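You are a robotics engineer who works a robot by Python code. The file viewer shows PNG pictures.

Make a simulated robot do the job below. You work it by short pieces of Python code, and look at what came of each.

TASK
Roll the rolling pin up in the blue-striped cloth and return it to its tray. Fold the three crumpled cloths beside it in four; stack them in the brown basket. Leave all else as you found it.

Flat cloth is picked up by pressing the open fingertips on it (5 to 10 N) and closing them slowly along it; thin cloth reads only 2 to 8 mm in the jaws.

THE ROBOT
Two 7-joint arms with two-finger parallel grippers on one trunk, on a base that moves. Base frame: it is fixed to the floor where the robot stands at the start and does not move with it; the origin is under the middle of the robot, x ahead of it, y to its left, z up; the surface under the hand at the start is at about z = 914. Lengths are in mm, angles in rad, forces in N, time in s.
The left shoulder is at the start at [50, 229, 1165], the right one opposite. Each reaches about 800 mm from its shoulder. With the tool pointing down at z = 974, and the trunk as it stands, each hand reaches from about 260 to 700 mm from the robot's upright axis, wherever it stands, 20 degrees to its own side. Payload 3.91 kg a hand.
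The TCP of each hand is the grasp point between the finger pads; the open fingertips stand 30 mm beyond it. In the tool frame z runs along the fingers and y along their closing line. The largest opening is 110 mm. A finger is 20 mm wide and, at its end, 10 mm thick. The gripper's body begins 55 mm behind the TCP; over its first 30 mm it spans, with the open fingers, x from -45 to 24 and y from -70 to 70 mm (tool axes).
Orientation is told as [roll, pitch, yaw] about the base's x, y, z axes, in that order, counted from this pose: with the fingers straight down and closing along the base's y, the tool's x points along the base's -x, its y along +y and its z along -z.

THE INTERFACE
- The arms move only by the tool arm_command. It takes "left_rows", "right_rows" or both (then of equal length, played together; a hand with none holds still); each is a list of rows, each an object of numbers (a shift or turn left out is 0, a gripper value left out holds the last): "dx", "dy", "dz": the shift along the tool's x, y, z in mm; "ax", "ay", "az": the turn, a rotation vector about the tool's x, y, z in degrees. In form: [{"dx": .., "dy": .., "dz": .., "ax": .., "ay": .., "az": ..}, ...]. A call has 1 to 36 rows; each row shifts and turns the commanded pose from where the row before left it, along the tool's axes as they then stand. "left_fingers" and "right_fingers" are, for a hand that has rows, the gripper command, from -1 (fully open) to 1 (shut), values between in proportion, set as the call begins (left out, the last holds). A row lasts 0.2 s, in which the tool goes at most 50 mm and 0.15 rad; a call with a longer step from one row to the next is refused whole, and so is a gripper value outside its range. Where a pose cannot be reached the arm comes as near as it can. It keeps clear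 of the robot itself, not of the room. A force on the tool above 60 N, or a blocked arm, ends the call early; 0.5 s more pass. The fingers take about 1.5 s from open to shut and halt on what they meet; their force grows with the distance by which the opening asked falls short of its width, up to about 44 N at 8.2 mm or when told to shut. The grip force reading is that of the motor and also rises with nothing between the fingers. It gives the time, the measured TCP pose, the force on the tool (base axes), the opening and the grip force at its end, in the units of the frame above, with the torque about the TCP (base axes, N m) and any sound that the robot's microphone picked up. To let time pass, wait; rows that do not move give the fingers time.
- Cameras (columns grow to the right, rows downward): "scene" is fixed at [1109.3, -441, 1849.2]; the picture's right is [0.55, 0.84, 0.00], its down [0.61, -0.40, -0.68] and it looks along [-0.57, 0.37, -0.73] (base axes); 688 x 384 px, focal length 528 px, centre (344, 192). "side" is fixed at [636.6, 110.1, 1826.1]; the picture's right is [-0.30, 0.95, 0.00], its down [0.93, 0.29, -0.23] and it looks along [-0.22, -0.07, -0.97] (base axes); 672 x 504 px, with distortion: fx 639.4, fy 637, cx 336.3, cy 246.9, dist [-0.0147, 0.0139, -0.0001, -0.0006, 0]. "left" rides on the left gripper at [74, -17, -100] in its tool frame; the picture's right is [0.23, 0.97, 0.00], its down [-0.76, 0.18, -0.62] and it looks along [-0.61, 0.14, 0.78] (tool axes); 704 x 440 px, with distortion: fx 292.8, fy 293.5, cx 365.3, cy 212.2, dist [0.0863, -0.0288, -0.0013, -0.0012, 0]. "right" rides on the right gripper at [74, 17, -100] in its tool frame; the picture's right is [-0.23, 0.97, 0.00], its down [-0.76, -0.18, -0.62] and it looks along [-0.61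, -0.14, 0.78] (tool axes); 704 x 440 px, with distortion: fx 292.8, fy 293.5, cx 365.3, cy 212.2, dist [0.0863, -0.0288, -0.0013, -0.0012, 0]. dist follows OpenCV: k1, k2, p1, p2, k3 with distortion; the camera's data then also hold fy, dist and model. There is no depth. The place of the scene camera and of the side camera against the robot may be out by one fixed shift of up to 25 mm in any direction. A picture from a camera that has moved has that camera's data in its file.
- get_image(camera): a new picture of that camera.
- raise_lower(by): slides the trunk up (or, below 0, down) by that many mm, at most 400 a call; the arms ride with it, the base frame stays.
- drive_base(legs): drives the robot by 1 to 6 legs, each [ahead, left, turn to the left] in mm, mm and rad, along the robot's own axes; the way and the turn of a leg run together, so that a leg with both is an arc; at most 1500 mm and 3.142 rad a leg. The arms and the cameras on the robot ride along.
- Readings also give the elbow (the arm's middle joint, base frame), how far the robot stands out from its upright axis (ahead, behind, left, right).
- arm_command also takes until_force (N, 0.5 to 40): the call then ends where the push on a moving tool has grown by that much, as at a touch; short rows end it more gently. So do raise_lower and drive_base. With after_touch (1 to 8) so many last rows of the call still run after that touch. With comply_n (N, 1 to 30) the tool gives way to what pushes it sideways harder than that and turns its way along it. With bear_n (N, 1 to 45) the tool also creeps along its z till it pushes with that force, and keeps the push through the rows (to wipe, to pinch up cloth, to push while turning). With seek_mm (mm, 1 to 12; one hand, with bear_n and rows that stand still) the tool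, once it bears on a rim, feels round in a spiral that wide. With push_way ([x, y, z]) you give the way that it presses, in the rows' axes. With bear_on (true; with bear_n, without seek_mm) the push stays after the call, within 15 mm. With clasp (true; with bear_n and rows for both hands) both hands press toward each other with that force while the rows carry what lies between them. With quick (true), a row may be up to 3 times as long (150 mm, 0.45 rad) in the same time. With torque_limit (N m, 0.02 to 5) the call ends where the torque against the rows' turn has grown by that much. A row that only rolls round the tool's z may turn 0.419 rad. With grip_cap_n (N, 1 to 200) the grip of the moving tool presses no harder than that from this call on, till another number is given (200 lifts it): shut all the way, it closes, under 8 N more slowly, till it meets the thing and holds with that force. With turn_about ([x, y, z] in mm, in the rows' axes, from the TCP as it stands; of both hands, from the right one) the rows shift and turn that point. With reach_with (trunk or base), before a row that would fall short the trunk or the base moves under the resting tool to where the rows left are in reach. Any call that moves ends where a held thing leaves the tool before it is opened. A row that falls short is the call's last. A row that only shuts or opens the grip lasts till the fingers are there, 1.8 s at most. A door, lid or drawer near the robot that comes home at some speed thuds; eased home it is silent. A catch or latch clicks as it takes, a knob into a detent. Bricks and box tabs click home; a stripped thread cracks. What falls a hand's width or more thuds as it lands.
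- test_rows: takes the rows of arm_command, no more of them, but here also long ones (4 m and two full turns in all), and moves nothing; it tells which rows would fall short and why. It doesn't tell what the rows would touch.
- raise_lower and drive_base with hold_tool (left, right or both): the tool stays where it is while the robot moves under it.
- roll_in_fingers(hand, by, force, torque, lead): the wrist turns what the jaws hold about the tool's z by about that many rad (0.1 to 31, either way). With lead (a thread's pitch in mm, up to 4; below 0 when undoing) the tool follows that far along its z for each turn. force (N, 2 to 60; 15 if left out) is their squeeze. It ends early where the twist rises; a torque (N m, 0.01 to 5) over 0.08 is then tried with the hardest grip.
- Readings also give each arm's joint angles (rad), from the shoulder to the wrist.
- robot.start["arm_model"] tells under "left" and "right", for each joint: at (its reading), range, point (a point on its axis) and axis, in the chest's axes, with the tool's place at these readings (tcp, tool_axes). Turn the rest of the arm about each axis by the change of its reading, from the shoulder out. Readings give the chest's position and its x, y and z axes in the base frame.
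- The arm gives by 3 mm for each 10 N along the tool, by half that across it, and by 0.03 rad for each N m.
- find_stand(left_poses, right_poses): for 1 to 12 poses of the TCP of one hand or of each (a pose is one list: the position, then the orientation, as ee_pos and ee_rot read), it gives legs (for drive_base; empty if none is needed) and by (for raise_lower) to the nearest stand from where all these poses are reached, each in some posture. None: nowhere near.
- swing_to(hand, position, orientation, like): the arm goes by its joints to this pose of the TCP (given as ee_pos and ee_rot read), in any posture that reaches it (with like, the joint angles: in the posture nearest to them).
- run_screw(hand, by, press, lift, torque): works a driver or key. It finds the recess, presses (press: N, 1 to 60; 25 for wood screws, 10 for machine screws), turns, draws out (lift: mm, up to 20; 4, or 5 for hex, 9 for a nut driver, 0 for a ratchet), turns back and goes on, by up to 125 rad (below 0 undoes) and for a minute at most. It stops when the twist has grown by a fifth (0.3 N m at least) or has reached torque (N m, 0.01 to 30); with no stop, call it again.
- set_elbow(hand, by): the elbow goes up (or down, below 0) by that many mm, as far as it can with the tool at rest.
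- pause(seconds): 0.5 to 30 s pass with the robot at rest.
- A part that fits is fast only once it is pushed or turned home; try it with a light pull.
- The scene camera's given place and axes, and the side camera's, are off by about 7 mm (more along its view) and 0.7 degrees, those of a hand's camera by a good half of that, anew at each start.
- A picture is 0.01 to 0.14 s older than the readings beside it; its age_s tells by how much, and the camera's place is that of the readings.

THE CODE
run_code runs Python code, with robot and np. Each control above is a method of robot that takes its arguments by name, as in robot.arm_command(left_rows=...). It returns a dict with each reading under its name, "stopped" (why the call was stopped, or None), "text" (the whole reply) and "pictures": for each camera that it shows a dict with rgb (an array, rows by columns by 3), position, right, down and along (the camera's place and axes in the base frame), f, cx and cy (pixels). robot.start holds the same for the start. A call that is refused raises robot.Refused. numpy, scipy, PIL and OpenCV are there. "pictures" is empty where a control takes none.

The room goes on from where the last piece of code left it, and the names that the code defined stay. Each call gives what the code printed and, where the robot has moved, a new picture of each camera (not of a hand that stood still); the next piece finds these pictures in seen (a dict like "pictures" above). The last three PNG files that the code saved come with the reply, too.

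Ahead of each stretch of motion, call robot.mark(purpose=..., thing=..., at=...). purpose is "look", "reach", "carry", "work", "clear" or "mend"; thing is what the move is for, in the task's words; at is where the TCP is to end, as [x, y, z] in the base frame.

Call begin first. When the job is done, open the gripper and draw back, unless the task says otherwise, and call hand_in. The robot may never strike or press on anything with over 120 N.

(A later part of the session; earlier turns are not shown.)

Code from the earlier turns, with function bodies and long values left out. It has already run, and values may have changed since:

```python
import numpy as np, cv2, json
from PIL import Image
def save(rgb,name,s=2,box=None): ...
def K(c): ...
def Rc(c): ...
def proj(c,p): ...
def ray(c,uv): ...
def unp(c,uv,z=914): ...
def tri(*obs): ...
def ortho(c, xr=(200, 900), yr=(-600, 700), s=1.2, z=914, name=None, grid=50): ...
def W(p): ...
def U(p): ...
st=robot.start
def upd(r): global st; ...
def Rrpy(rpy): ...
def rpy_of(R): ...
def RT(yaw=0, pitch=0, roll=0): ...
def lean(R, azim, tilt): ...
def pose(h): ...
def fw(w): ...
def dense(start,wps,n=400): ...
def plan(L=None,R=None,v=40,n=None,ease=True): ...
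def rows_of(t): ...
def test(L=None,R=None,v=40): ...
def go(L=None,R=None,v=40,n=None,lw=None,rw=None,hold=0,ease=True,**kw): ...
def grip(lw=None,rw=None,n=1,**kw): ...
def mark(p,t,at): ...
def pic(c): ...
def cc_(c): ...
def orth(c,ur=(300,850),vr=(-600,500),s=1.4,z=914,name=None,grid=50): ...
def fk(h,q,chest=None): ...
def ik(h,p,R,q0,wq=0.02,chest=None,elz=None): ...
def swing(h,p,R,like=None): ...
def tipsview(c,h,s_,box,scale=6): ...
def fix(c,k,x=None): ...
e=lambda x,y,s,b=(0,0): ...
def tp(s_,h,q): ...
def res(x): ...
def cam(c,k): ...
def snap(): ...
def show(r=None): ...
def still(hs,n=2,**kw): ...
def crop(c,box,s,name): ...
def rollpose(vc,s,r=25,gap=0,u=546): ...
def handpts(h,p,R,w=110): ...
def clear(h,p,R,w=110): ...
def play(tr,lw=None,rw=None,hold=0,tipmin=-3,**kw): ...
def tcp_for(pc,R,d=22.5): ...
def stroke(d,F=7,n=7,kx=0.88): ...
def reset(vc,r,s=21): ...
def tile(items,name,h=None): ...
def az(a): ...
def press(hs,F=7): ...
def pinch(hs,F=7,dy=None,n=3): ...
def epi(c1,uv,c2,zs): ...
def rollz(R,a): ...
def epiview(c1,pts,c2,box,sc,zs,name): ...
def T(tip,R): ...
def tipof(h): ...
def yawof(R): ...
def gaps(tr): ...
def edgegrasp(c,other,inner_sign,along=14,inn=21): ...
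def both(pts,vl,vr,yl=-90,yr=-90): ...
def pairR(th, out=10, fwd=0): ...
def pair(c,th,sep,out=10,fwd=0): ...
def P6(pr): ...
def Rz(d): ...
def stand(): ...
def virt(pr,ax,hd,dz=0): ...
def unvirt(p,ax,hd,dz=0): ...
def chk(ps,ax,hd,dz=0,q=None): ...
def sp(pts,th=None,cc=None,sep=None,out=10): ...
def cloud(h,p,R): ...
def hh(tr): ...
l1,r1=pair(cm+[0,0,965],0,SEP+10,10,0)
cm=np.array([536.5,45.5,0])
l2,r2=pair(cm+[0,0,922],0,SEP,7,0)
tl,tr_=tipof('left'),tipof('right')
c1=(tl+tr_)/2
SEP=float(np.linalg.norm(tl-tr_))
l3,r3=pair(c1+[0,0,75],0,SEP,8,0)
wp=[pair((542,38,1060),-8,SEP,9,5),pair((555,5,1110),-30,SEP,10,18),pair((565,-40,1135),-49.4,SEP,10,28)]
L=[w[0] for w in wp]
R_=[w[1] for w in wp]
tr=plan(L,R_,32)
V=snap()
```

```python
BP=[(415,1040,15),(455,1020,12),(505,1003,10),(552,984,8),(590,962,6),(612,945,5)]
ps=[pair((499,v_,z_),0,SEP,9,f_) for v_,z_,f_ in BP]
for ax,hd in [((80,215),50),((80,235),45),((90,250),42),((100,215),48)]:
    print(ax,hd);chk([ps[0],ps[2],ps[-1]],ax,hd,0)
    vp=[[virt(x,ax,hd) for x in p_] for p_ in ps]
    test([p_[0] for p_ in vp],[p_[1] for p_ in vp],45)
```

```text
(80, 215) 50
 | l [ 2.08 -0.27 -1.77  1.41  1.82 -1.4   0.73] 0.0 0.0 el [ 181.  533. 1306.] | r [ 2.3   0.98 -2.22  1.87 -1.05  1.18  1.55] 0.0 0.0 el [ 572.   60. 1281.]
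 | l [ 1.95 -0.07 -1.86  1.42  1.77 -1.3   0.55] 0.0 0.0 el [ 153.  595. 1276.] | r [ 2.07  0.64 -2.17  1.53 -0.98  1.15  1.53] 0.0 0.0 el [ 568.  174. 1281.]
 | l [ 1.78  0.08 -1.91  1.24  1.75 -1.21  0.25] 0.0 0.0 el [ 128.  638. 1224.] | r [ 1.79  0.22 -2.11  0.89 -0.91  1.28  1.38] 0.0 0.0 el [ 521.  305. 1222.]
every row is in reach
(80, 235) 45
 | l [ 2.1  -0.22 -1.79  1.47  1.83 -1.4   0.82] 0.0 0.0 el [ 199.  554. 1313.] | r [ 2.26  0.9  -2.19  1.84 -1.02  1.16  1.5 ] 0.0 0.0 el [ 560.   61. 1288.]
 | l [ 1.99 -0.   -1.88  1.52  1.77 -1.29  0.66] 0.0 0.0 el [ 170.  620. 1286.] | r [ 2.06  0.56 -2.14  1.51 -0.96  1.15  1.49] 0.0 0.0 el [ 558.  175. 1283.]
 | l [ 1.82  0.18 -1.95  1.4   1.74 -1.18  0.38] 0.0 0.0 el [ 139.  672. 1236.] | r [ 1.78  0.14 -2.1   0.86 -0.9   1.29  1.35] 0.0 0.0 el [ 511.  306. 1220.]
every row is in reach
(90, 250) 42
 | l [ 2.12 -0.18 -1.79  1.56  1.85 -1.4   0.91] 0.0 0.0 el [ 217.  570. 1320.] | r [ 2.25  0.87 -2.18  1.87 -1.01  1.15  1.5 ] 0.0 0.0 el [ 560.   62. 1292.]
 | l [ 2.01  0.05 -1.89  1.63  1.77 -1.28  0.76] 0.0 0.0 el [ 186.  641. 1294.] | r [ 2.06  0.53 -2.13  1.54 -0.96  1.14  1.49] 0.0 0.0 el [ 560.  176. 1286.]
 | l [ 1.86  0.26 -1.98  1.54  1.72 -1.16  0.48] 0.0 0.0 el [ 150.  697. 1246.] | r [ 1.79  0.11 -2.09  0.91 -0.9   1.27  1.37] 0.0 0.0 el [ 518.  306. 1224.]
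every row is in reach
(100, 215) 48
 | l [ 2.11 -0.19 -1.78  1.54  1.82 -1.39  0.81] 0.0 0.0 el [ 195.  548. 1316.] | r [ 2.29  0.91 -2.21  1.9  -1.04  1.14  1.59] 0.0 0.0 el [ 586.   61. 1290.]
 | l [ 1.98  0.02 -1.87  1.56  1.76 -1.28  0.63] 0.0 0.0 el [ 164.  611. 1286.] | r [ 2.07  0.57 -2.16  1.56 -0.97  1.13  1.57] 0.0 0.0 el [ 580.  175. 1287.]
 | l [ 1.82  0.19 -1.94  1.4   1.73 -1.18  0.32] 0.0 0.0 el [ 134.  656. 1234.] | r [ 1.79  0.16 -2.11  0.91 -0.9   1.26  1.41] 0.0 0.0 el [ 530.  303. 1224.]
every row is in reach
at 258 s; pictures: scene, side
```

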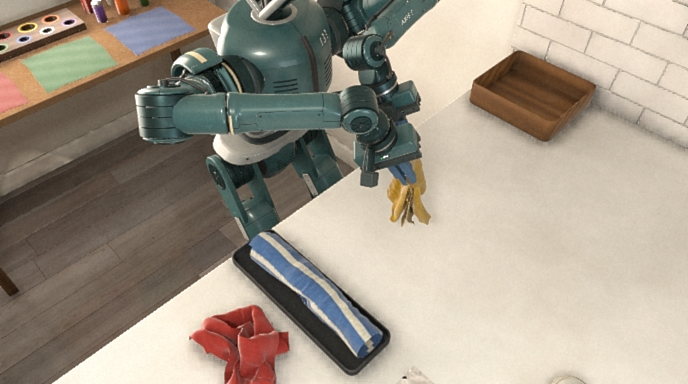

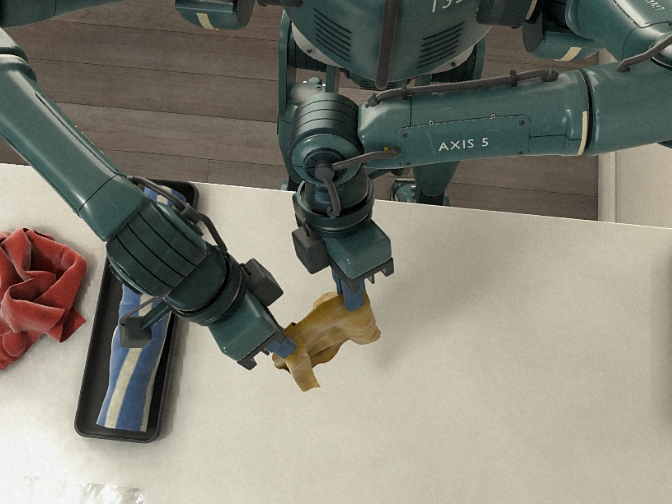

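```python
def drive_to(ax,hd,**kw):
    c,h0=stand();d=Rz(-h0)@(np.r_[ax,0]-c);t=np.radians(hd-h0)
    k=1 if abs(t)<1e-4 else 2*np.sin(t/2)/t
    a=Rz(-np.degrees(t)/2)@d/k
    print('leg',a[:2].round(1),round(t,3))
    return upd(robot.drive_base(legs=[[float(a[0]),float(a[1]),float(t)]],**kw))
BAX,BHD=(85,188),51
vp=[[virt(x,BAX,BHD) for x in p_] for p_ in ps]
r=test([p_[0] for p_ in vp],[p_[1] for p_ in vp],45)
chk([ps[0],ps[2],ps[-1]],BAX,BHD,0)
if 'every row is in reach' in r['text']:
    e0=pair((499,410,1060),0,SEP,9,15)
    mark('carry','yellow cloth',ps[-1][0][0])
    go([virt(e0[0],BAX,BHD)],[virt(e0[1],BAX,BHD)],v=42);show()
    drive_to(BAX,BHD);show();print(stand(),tipof('left'),tipof('right'))
    V=snap()
    crop(V['scene'],(420,20,620,180),5,'c.png')
```

```text
every row is in reach
 | l [ 2.07 -0.22 -1.79  1.43  1.81 -1.39  0.68] 0.0 0.0 el [ 172.  521. 1305.] | r [ 2.27  0.91 -2.22  1.82 -1.04  1.15  1.57] 0.0 0.0 el [ 580.   60. 1287.]
 | l [ 1.94 -0.04 -1.86  1.4   1.77 -1.29  0.49] 0.0 0.0 el [ 145.  577. 1273.] | r [ 2.05  0.58 -2.16  1.46 -0.96  1.16  1.53] 0.0 0.0 el [ 568.  174. 1281.]
 | l [ 1.76  0.09 -1.91  1.18  1.76 -1.21  0.16] 0.0 0.0 el [ 125.  614. 1219.] | r [ 1.74  0.14 -2.11  0.73 -0.89  1.32  1.34] 0.1 0.0 el [ 507.  305. 1210.]
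l [ 478.6 -146.3 1087.5] rpy [ 15.3  -8.7 -53.1] F [0.  0.1 0.3] w 4.2 g 22.5 el [ 391.  142. 1313.] q [ 2.1  -0.22 -1.75  1.41  1.83 -1.42  0.67]
r [ 543.3 -225.  1088.8] rpy [-15.3  -8.7 132. ] F [-0.2 -0.1 -0.3] w 5.5 g 21.6 el [ 292. -469. 1288.] q [ 2.29  0.94 -2.18  1.82 -1.03  1.22  1.57]
 t 260.2 chest [  83.   -2. 1167.] ['stops so far: 1, the hardest at 68 N']
leg [ 87.3 175.7] 0.882
l [ 444.2  403.2 1088. ] rpy [15.3 -8.7 -1.5] F [-0.1 -0.2  0.2] w 4.0 g 21.9 el [ 165.  515. 1313.] q [ 2.1  -0.22 -1.75  1.41  1.83 -1.42  0.67]
r [ 545.7  404.2 1089. ] rpy [ -15.3   -8.7 -176.8] F [ 0.1 -0.2  0. ] w 5.3 g 21.3 el [ 579.   56. 1289.] q [ 2.29  0.93 -2.18  1.82 -1.02  1.22  1.57]
 t 263.3 chest [  84.  184. 1167.] ['stops so far: 1, the hardest at 68 N']
(array([ 83.94336423, 184.02937701,   0.        ]), np.float64(51.758215371211655)) [ 448.78629914  410.95376022 1059.39663457] [ 540.84838489  411.86978276 1060.39663457]
at 265 s; pictures: scene, right, left, side, c.png
```

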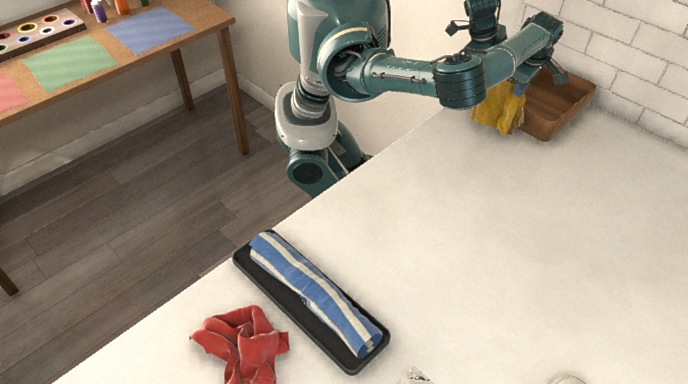

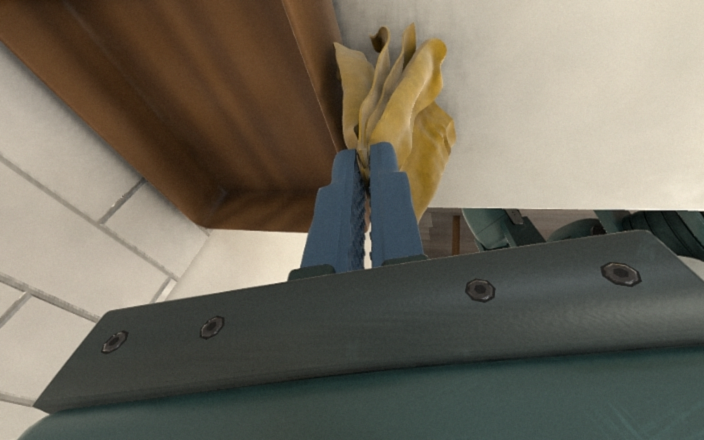

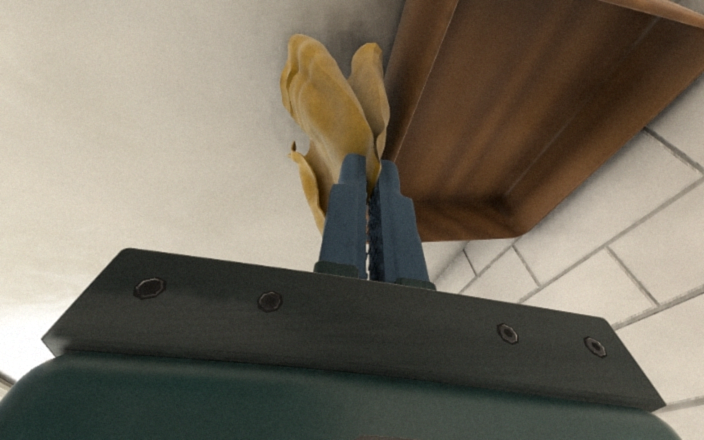

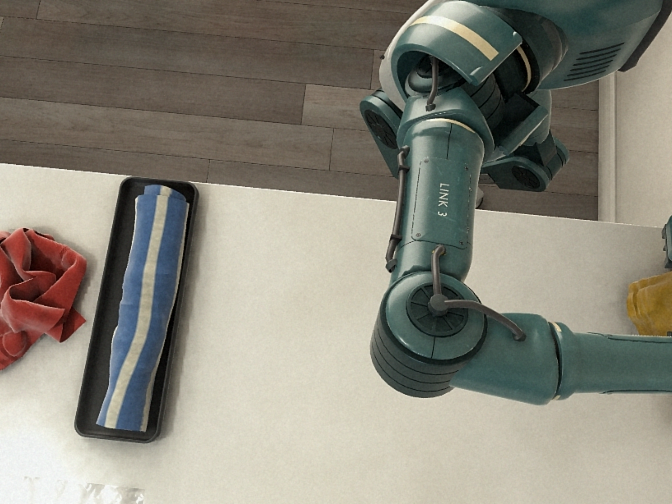

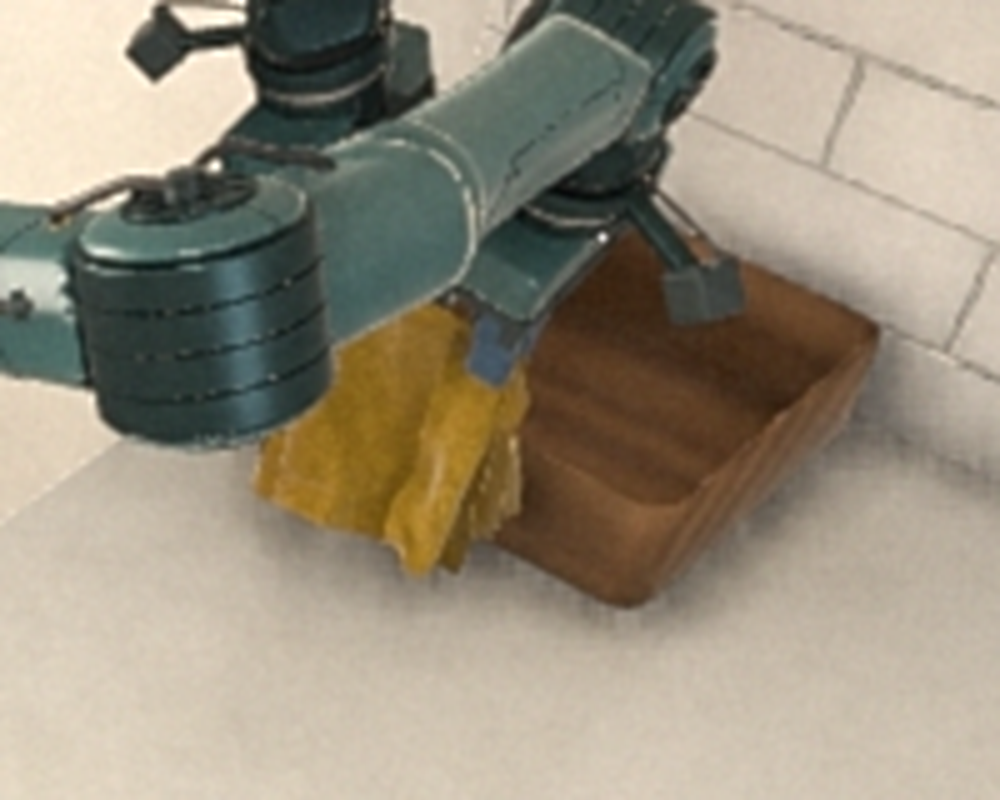

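```python
V=snap()
a_=ortho(V['left'],(330,680),(380,760),1.8,976);b_=ortho(V['right'],(330,680),(380,760),1.8,976)
Image.fromarray(np.hstack([a_,b_])).save('a.png')
```

```text
at 266 s; pictures: a.png
```

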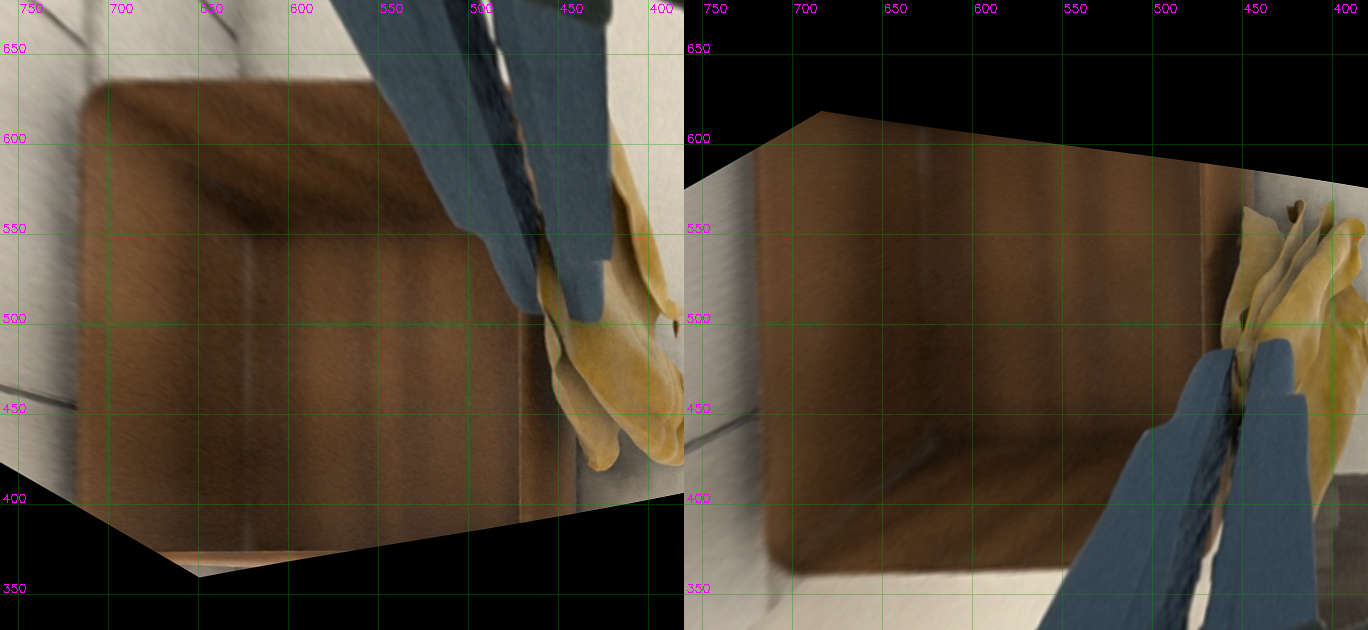

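```python
BP=[(435,1030,14),(470,1012,12),(515,1000,10),(558,982,8),(592,962,6),(614,944,4)]
ps=[pair((499,v_,z_),0,SEP,9,f_) for v_,z_,f_ in BP]
L=[p_[0] for p_ in ps];R_=[p_[1] for p_ in ps]
r=test(L,R_,22)
if 'every row is in reach' in r['text']:
    mark('carry','yellow cloth',L[-1][0])
    go(L,R_,v=22,hold=1);show()
    V=snap()
    tile([(V['left'],(100,0,560,280),1.5),(V['right'],(180,0,640,280),1.5)],'b.png')
```

```text
every row is in reach
l [448.9 612.8 972.9] rpy [ 4.2 -8.9 -0.7] F [-0.1 -0.2  0.3] w 4.0 g 22.8 el [ 123.  608. 1214.] q [ 1.74  0.07 -1.89  1.12  1.77 -1.22  0.11]
r [550.3 612.4 972.9] rpy [  -4.2   -8.9 -179.3] F [-0.4 -0.3 -0.3] w 5.3 g 21.0 el [ 501.  312. 1203.] q [ 1.72  0.12 -2.09  0.66 -0.91  1.36  1.32]
 t 269.6 chest [  84.  184. 1167.] ['stops so far: 1, the hardest at 68 N']
at 270 s; pictures: scene, right, left, side, b.png
```

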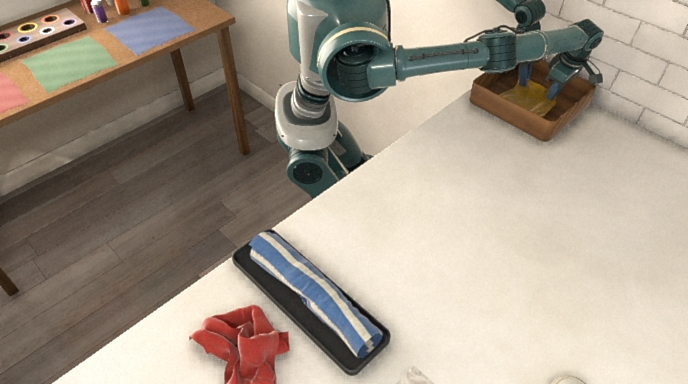

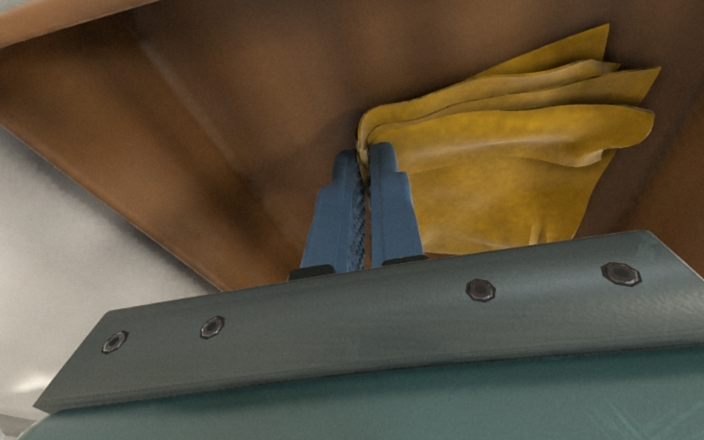

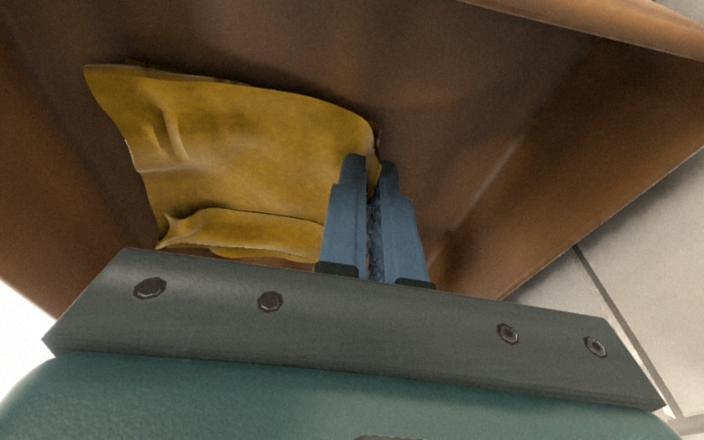

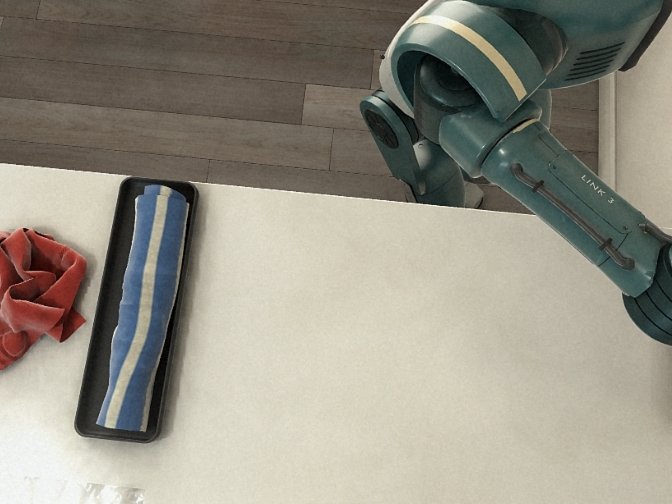

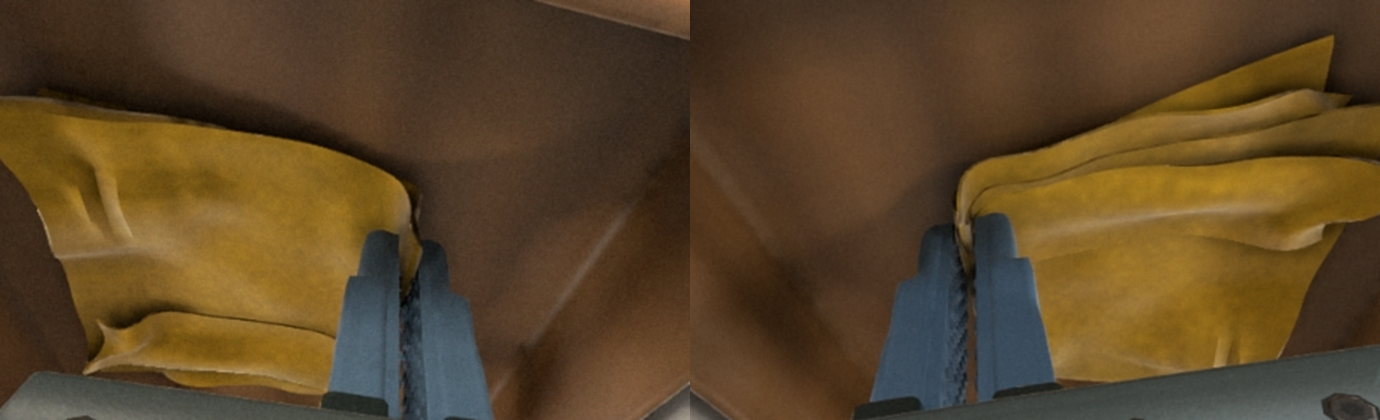

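```python
mark('clear','yellow cloth',pose('left')[0]+[0,0,80])
grip(lw=64,rw=64);show()
V=snap()
tile([(V['left'],(100,0,560,280),1.5),(V['right'],(180,0,640,280),1.5)],'b.png')
```

```text
l [449.  612.7 973. ] rpy [ 4.2 -8.9 -0.8] F [-0.1 -0.3  0.4] w 64.2 g 0.1 el [ 123.  608. 1214.] q [ 1.74  0.07 -1.89  1.12  1.77 -1.22  0.11]
r [550.5 612.3 973.1] rpy [  -4.3   -8.9 -179.3] F [0. 0. 0.] w 64.5 g 0.1 el [ 501.  312. 1203.] q [ 1.72  0.12 -2.09  0.66 -0.91  1.36  1.32]
 t 270.8 chest [  84.  184. 1167.] ['stops so far: 1, the hardest at 68 N']
at 271 s; pictures: scene, right, left, side, b.png
```

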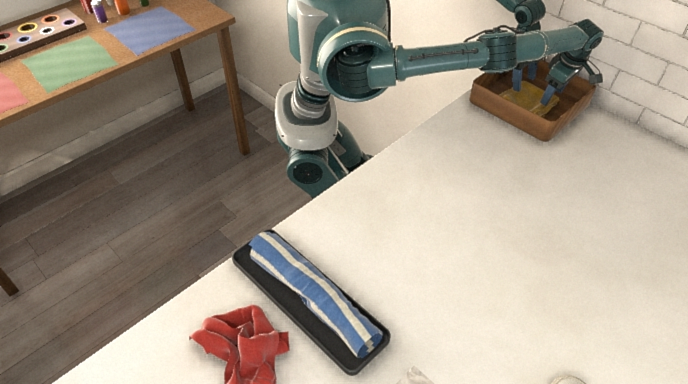

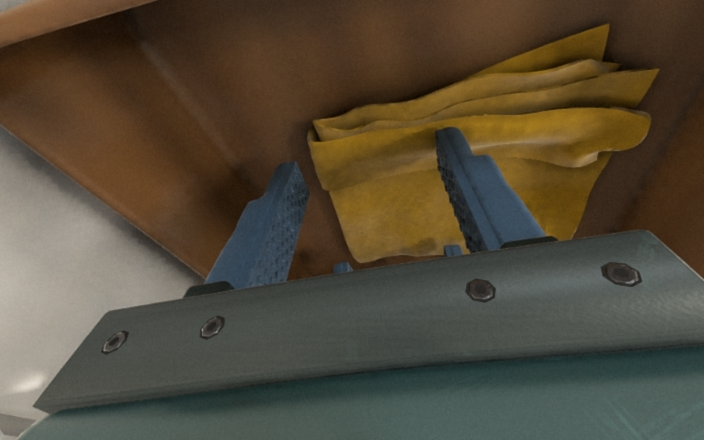

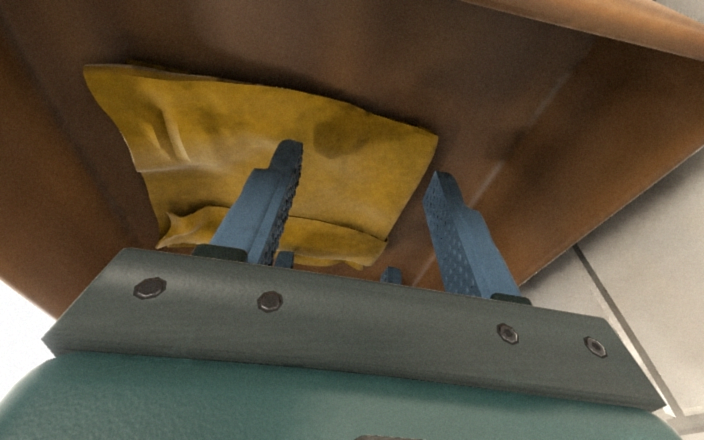

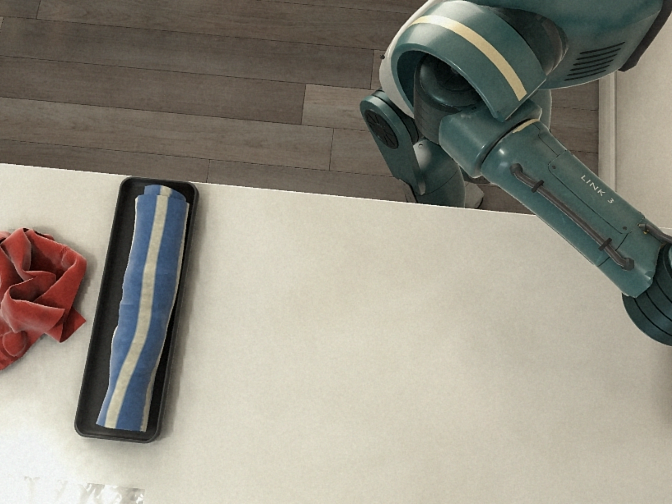

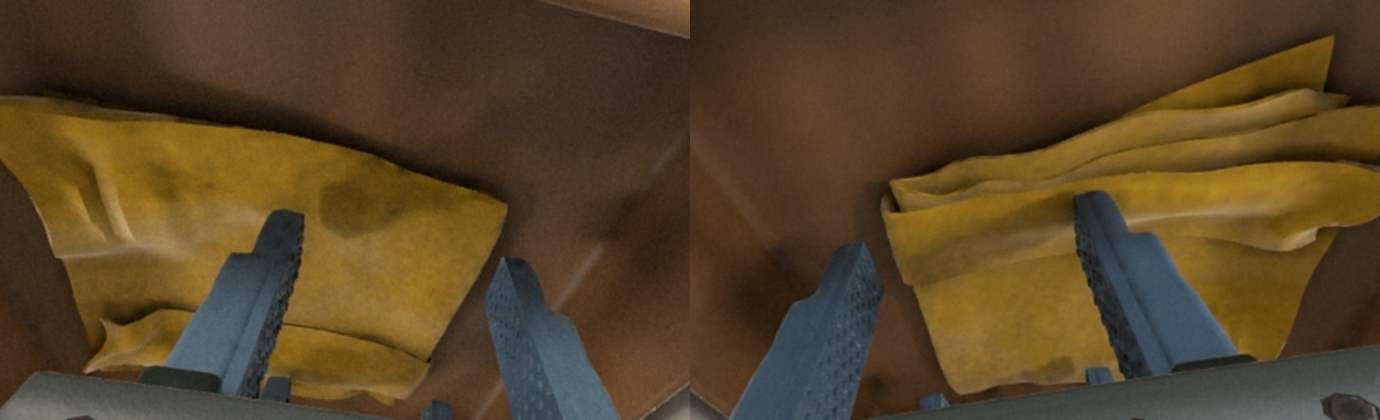

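```python
ps=[pair((499,606,985),0,SEP+4,9,4),pair((499,575,1025),0,SEP+16,9,6)]
L=[p_[0] for p_ in ps];R_=[p_[1] for p_ in ps]
mark('clear','yellow cloth',L[-1][0])
go(L,R_,v=30);show()
V=snap()
a_=ortho(V['left'],(380,640),(450,710),2.6,928,grid=20);b_=ortho(V['right'],(380,640),(450,710),2.6,928,grid=20)
Image.fromarray(np.clip(np.hstack([a_,b_])*1.4,0,255).astype(np.uint8)).save('a.png')
tile([(V['left'],(200,0,560,280),1.9),(V['right'],(180,0,540,280),1.9)],'b.png')
```

```text
l [ 440.1  571.7 1054.6] rpy [ 6.  -9.  -0.6] F [ 0.1 -0.   0.3] w 64.2 g 0.0 el [ 114.  599. 1265.] q [ 1.91  0.08 -1.83  1.26  1.82 -1.34  0.24]
r [ 557.5  572.3 1055.3] rpy [  -5.7   -9.  -179.2] F [ 0.1 -0.2 -0.4] w 64.5 g 0.1 el [ 532.  259. 1262.] q [ 1.92  0.31 -2.06  0.96 -0.91  1.4   1.41]
 t 272.6 chest [  84.  184. 1167.] ['stops so far: 1, the hardest at 68 N']
at 273 s; pictures: scene, right, left, side, a.png, b.png
```

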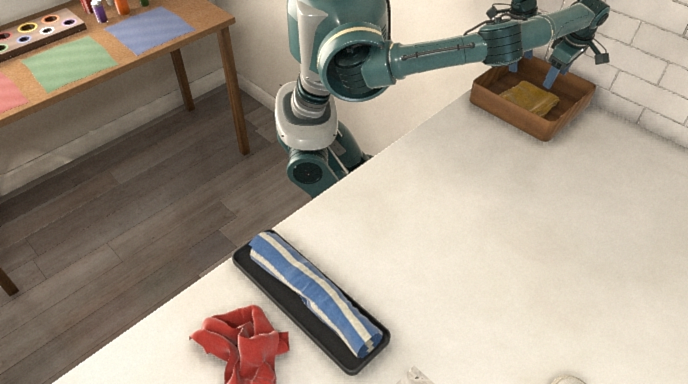

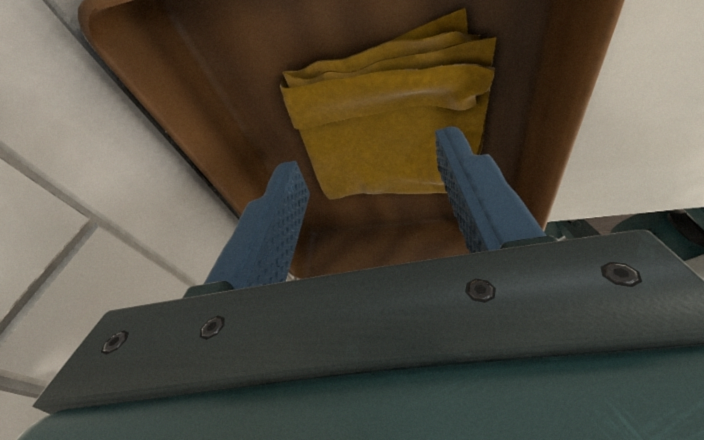

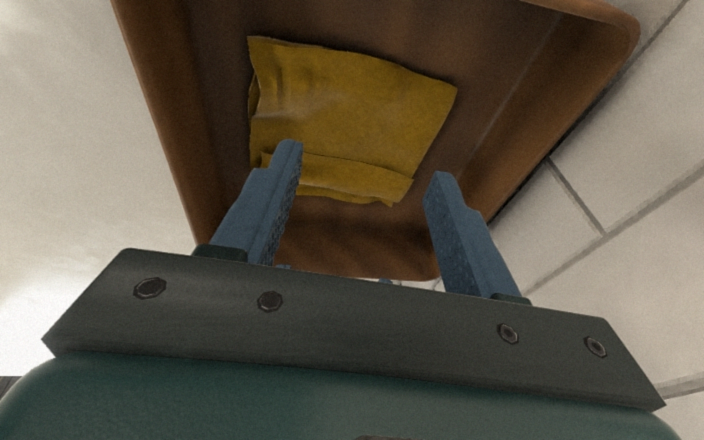

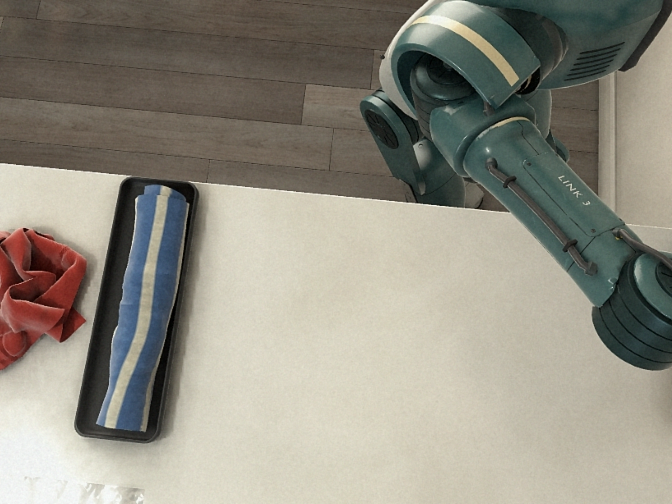

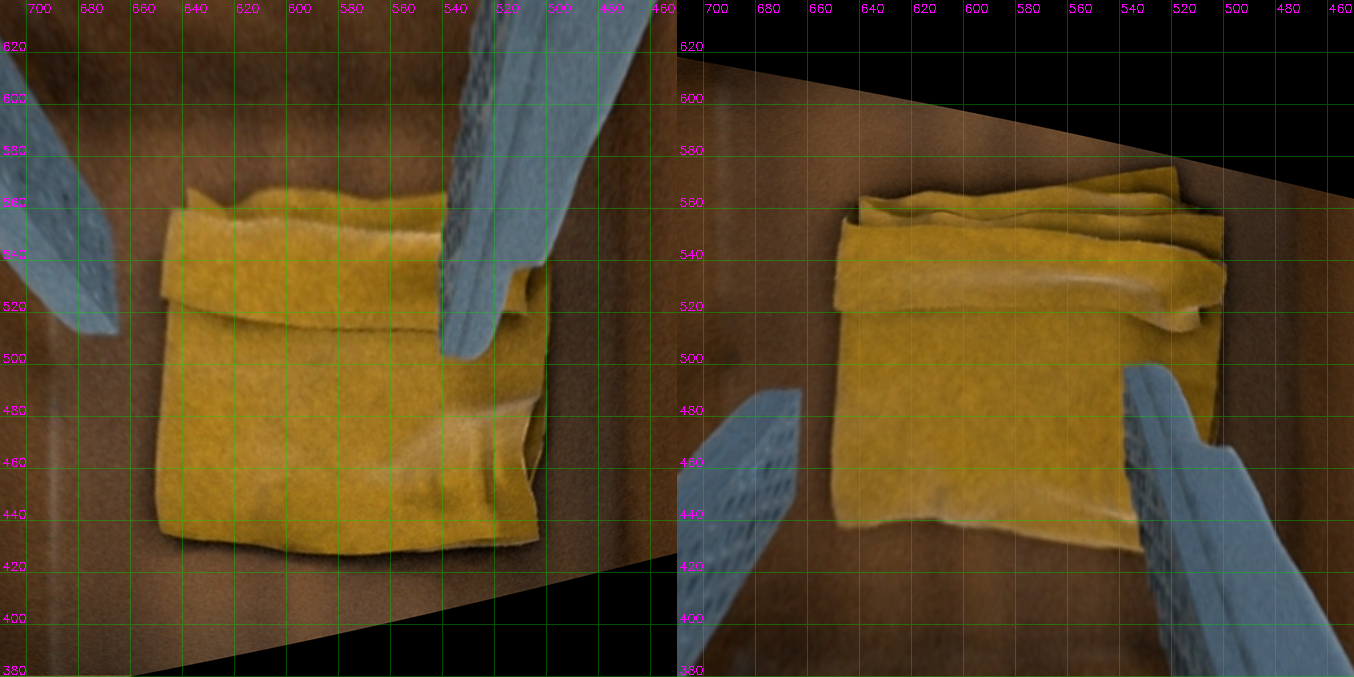

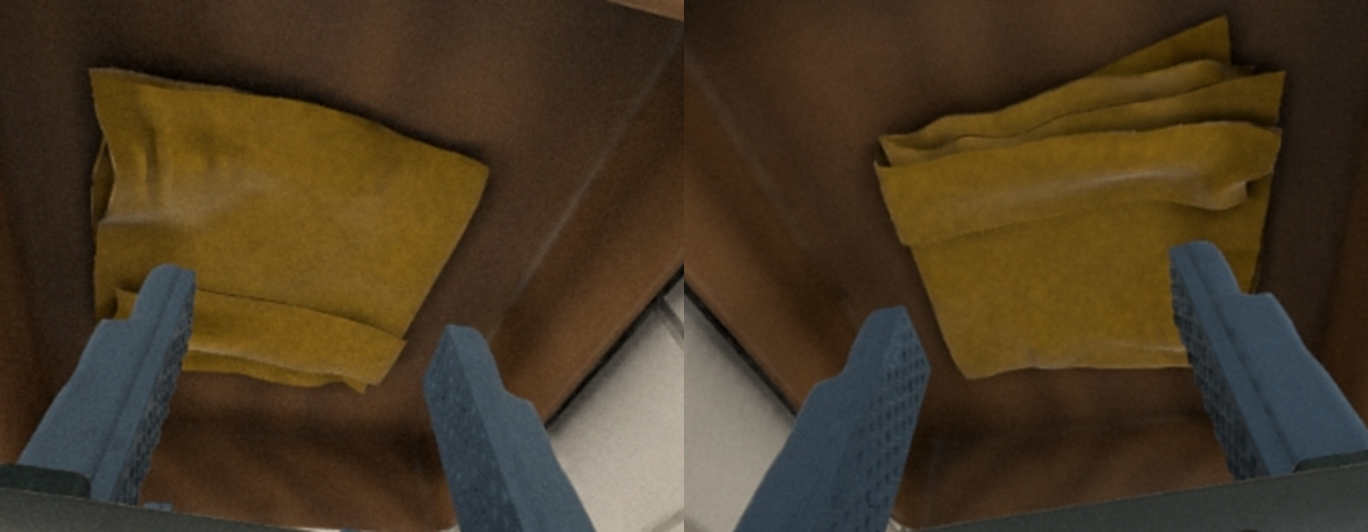

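```python
Rl=lean(RT(0),0,22);Rr=lean(RT(-180),180,15)
L=[T((450,556,975),Rl),T((453,550,941),Rl)];R_=[T((520,530,980),Rr),T((514,520,948),Rr)]
tr=plan(L,R_,25);print(hh(tr));r=test(L,R_,25)
if min(hh(tr))>15 and 'every row is in reach' in r['text']:
    mark('reach','yellow cloth',R_[-1][0])
    play(tr,lw=60,rw=4);show()
    V=snap()
    tile([(V['left'],(200,0,560,280),1.9),(V['right'],(200,40,520,280),2.2)],'b.png')
    print(unp(V['right'],[(363,140)],935))
```

```text
[45, 44, 42, 39, 39, 37, 32, 30]
every row is in reach
l [441.4 550.1 968.5] rpy [ -0.1 -22.   -0.1] F [-0.2  0.   0.6] w 60.2 g 0.2 el [  89.  630. 1217.] q [ 1.76  0.2  -1.88  1.5   1.62 -0.96  0.41]
r [522.  520.  976.6] rpy [  -0.1  -15.1 -179.9] F [ 0.2 -0.5  0. ] w 29.9 g 0.0 el [ 557.  230. 1242.] q [ 1.87  0.43 -2.13  1.25 -0.88  1.27  1.5 ]
 t 274.5 chest [  84.  184. 1166.] ['stops so far: 1, the hardest at 68 N']
[[517.24674556 520.88344648 935.        ]]
at 275 s; pictures: scene, right, left, side, b.png
```

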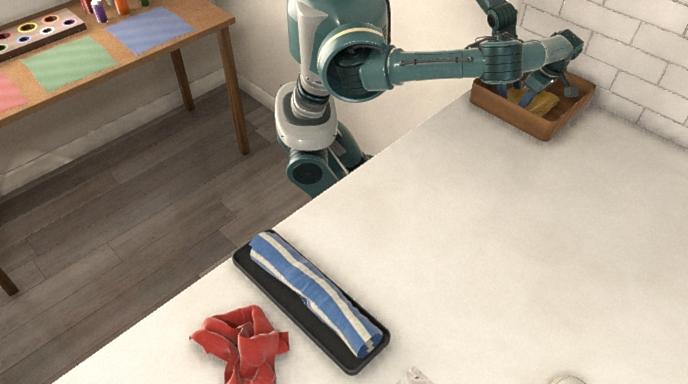

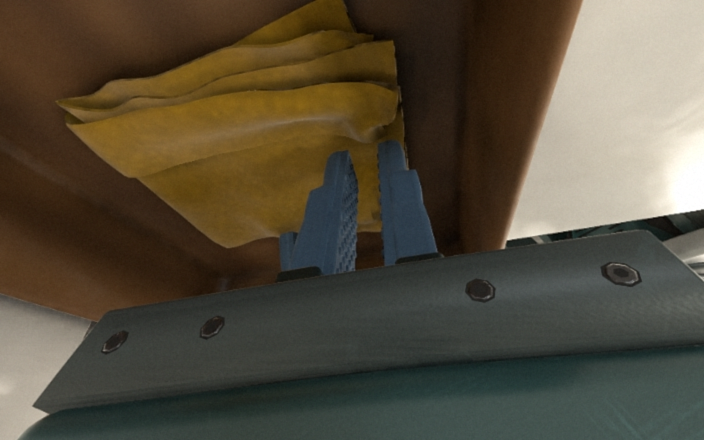

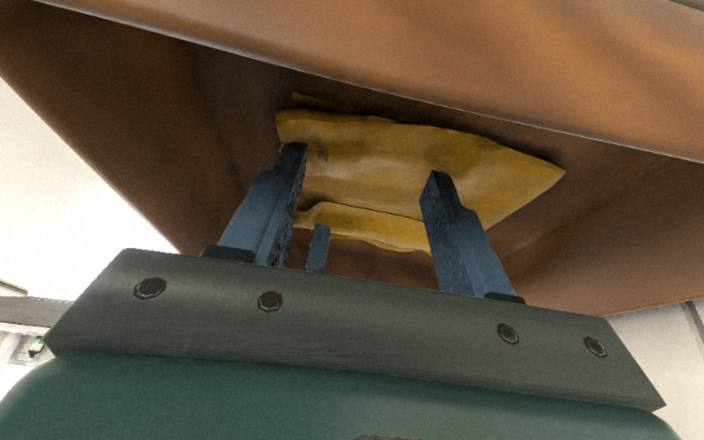

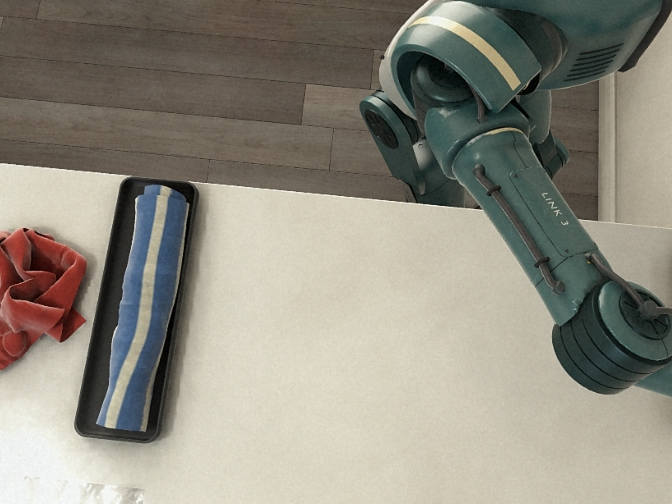

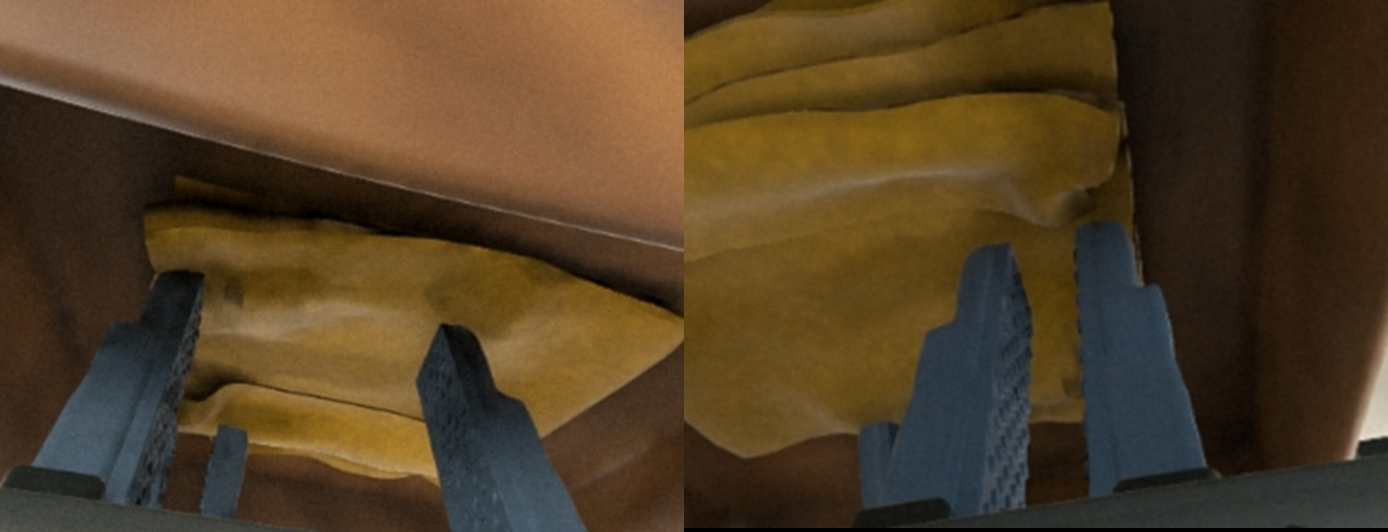

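```python
mark('work','yellow cloth',T((565,524,930),Rr)[0])
go([T((455,550,932),Rl)],[T((520,523,938),Rr)],n=2)
for i in range(3):
    still(['left'],2,bear_n=8,bear_on=True)
    if U(st['left_force'])[2]>5: break
show()
for i in range(3):
    still(['right'],2,bear_n=3)
    if U(st['right_force'])[2]>1.8: break
show();print(tipof('left'),tipof('right'))
V=snap()
tile([(V['left'],(200,40,520,280),2.2),(V['right'],(200,40,520,280),2.2)],'a.png')
```

```text
l [447.9 549.8 953.6] rpy [ -0.2 -22.2  -0.2] F [-2.2 -0.4  7.5] w 60.2 g 0.0 el [  96.  628. 1206.] q [ 1.72  0.18 -1.89  1.46  1.61 -0.94  0.4 ]
r [527.3 522.7 967.6] rpy [  -0.1  -15.  -179.9] F [-0.2 -0.2  0. ] w 3.6 g 0.0 el [ 557.  235. 1235.] q [ 1.85  0.42 -2.13  1.22 -0.89  1.27  1.48]
 t 278.7 chest [  83.  184. 1166.] ['stops so far: 1, the hardest at 68 N']
l [448.  549.9 953.6] rpy [ -0.3 -22.2  -0.1] F [-1.9 -0.3  7.4] w 60.2 g 0.1 el [  96.  628. 1206.] q [ 1.72  0.18 -1.89  1.46  1.61 -0.94  0.4 ]
r [526.  522.8 959.7] rpy [  -0.1  -15.  -179.9] F [-0.1 -0.4 -0.1] w 3.6 g 0.1 el [ 557.  235. 1231.] q [ 1.83  0.42 -2.13  1.22 -0.89  1.26  1.48]
 t 281.5 chest [  83.  184. 1166.] ['stops so far: 1, the hardest at 68 N']
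[459.30841335 549.69023048 925.81898343] [518.222006   522.80716885 930.72384141]
at 281 s; pictures: scene, right, left, side, a.png
```

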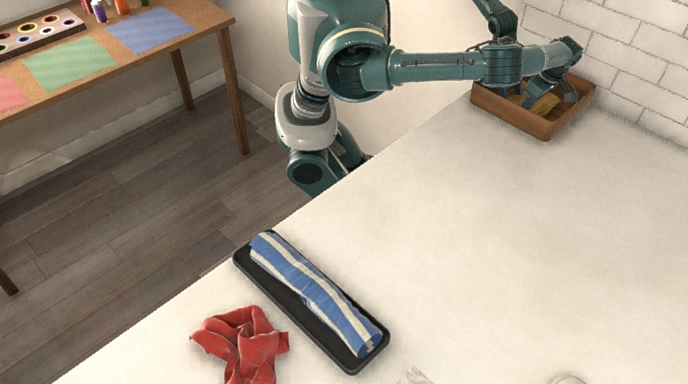

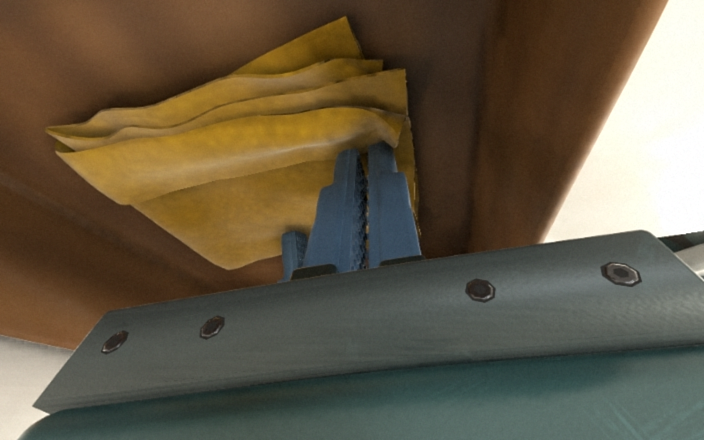

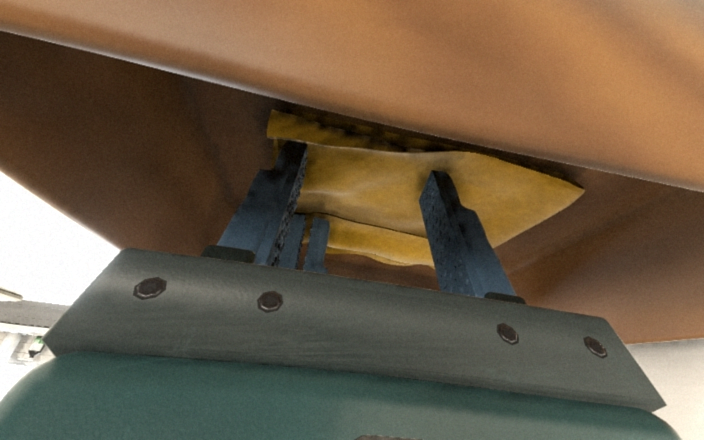

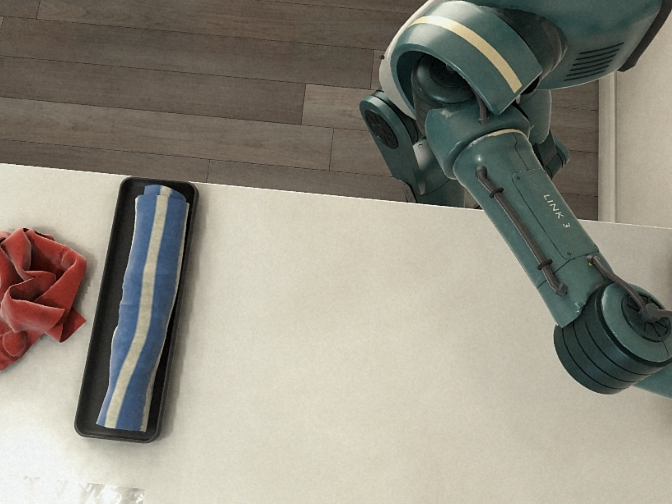

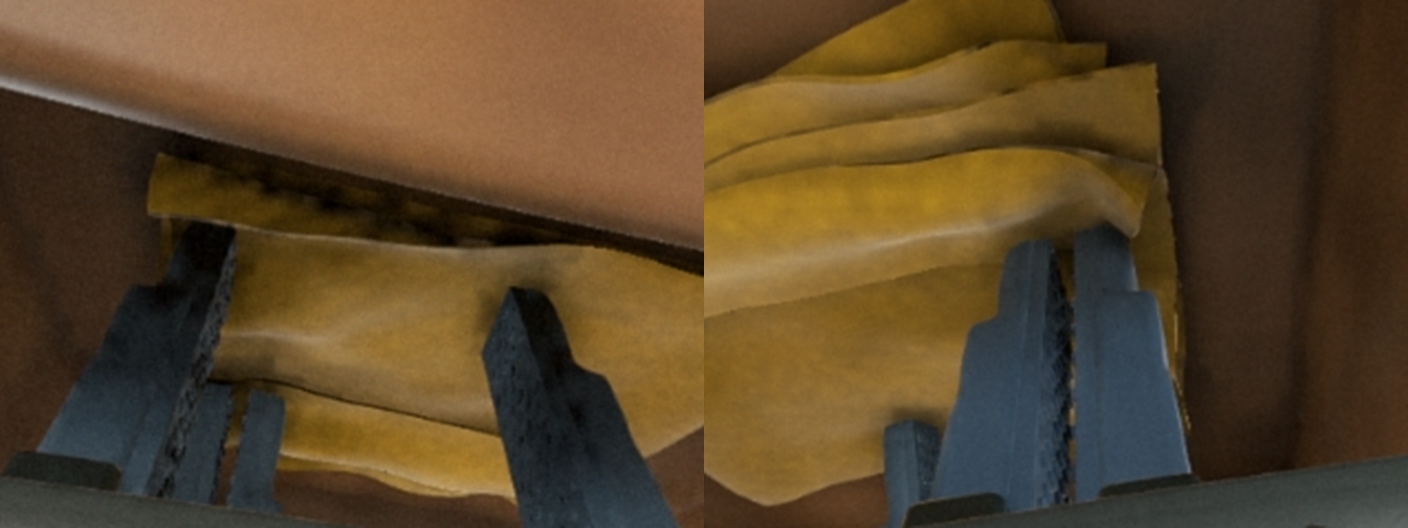

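```python
t_=tipof('right')
go(R=[T((t_[0],t_[1],925.5),Rr)],n=2)
still(['right'],2,bear_n=3);show()
t_=tipof('right')
tr=plan(None,[T(t_+[46,2,0],Rr)],n=6)
upd(robot.arm_command(right_rows=rows_of(tr['right']),bear_n=3));show()
V=snap()
tile([(V['left'],(200,40,520,280),2.2),(V['right'],(200,40,520,280),2.2)],'a.png')
tl,t_=tipof('left'),tipof('right')
ps=pair((505,560,1010),0,SEP+20,9,6)
mark('clear','yellow cloth',ps[0][0])
go([T(tl+[-6,0,30],Rl),ps[0]],[T(t_+[3,0,30],Rr),ps[1]],v=30,rw=34);show()
V=snap()
tile([(V['left'],(200,0,560,280),1.9),(V['right'],(180,0,540,280),1.9)],'b.png')
a_=ortho(V['left'],(380,640),(450,710),2.6,928,grid=20);b_=ortho(V['right'],(380,640),(450,710),2.6,928,grid=20)
Image.fromarray(np.clip(np.hstack([a_,b_])*1.4,0,255).astype(np.uint8)).save('c.png')
```

```text
l [448.1 549.7 953.6] rpy [ -0.2 -22.2  -0.1] F [-1.5 -0.3  7.3] w 60.2 g 0.1 el [  96.  628. 1205.] q [ 1.72  0.18 -1.89  1.46  1.61 -0.94  0.4 ]
r [525.5 522.7 955.2] rpy [  -0.2  -14.9 -179.9] F [ 0.8 -0.1  2.9] w 3.6 g 0.5 el [ 557.  236. 1229.] q [ 1.83  0.42 -2.14  1.22 -0.9   1.25  1.48]
 t 283.0 chest [  83.  184. 1166.] ['stops so far: 1, the hardest at 68 N']
l [450.3 548.8 953.4] rpy [ -0.2 -22.8  -0. ] F [ 3.9 -0.1  7.7] w 60.1 g 0.0 el [  98.  627. 1205.] q [ 1.72  0.17 -1.89  1.46  1.6  -0.93  0.4 ]
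r [565.9 525.4 955.7] rpy [  0.  -15.5 179.8] F [-7.8 -0.3 10.9] w 3.6 g 0.1 el [ 556.  242. 1215.] q [ 1.78  0.4  -2.12  1.03 -0.88  1.33  1.35]
 t 284.7 chest [  82.  183. 1166.] ['stops so far: 1, the hardest at 68 N']
l [ 445.   557.8 1033.1] rpy [ 6.1 -8.4 -1.3] F [ 0.1 -0.1 -0.1] w 60.2 g 0.0 el [ 124.  596. 1254.] q [ 1.87  0.04 -1.84  1.27  1.79 -1.32  0.27]
r [ 569.1  556.7 1033.7] rpy [  -5.6   -8.7 -178.9] F [ 0.2 -0.5 -0.2] w 33.7 g 0.0 el [ 543.  245. 1256.] q [ 1.91  0.36 -2.09  1.03 -0.93  1.35  1.4 ]
 t 287.0 chest [  84.  184. 1167.] ['stops so far: 1, the hardest at 68 N']
at 287 s; pictures: scene, right, left, side, a.png, b.png, c.png
```

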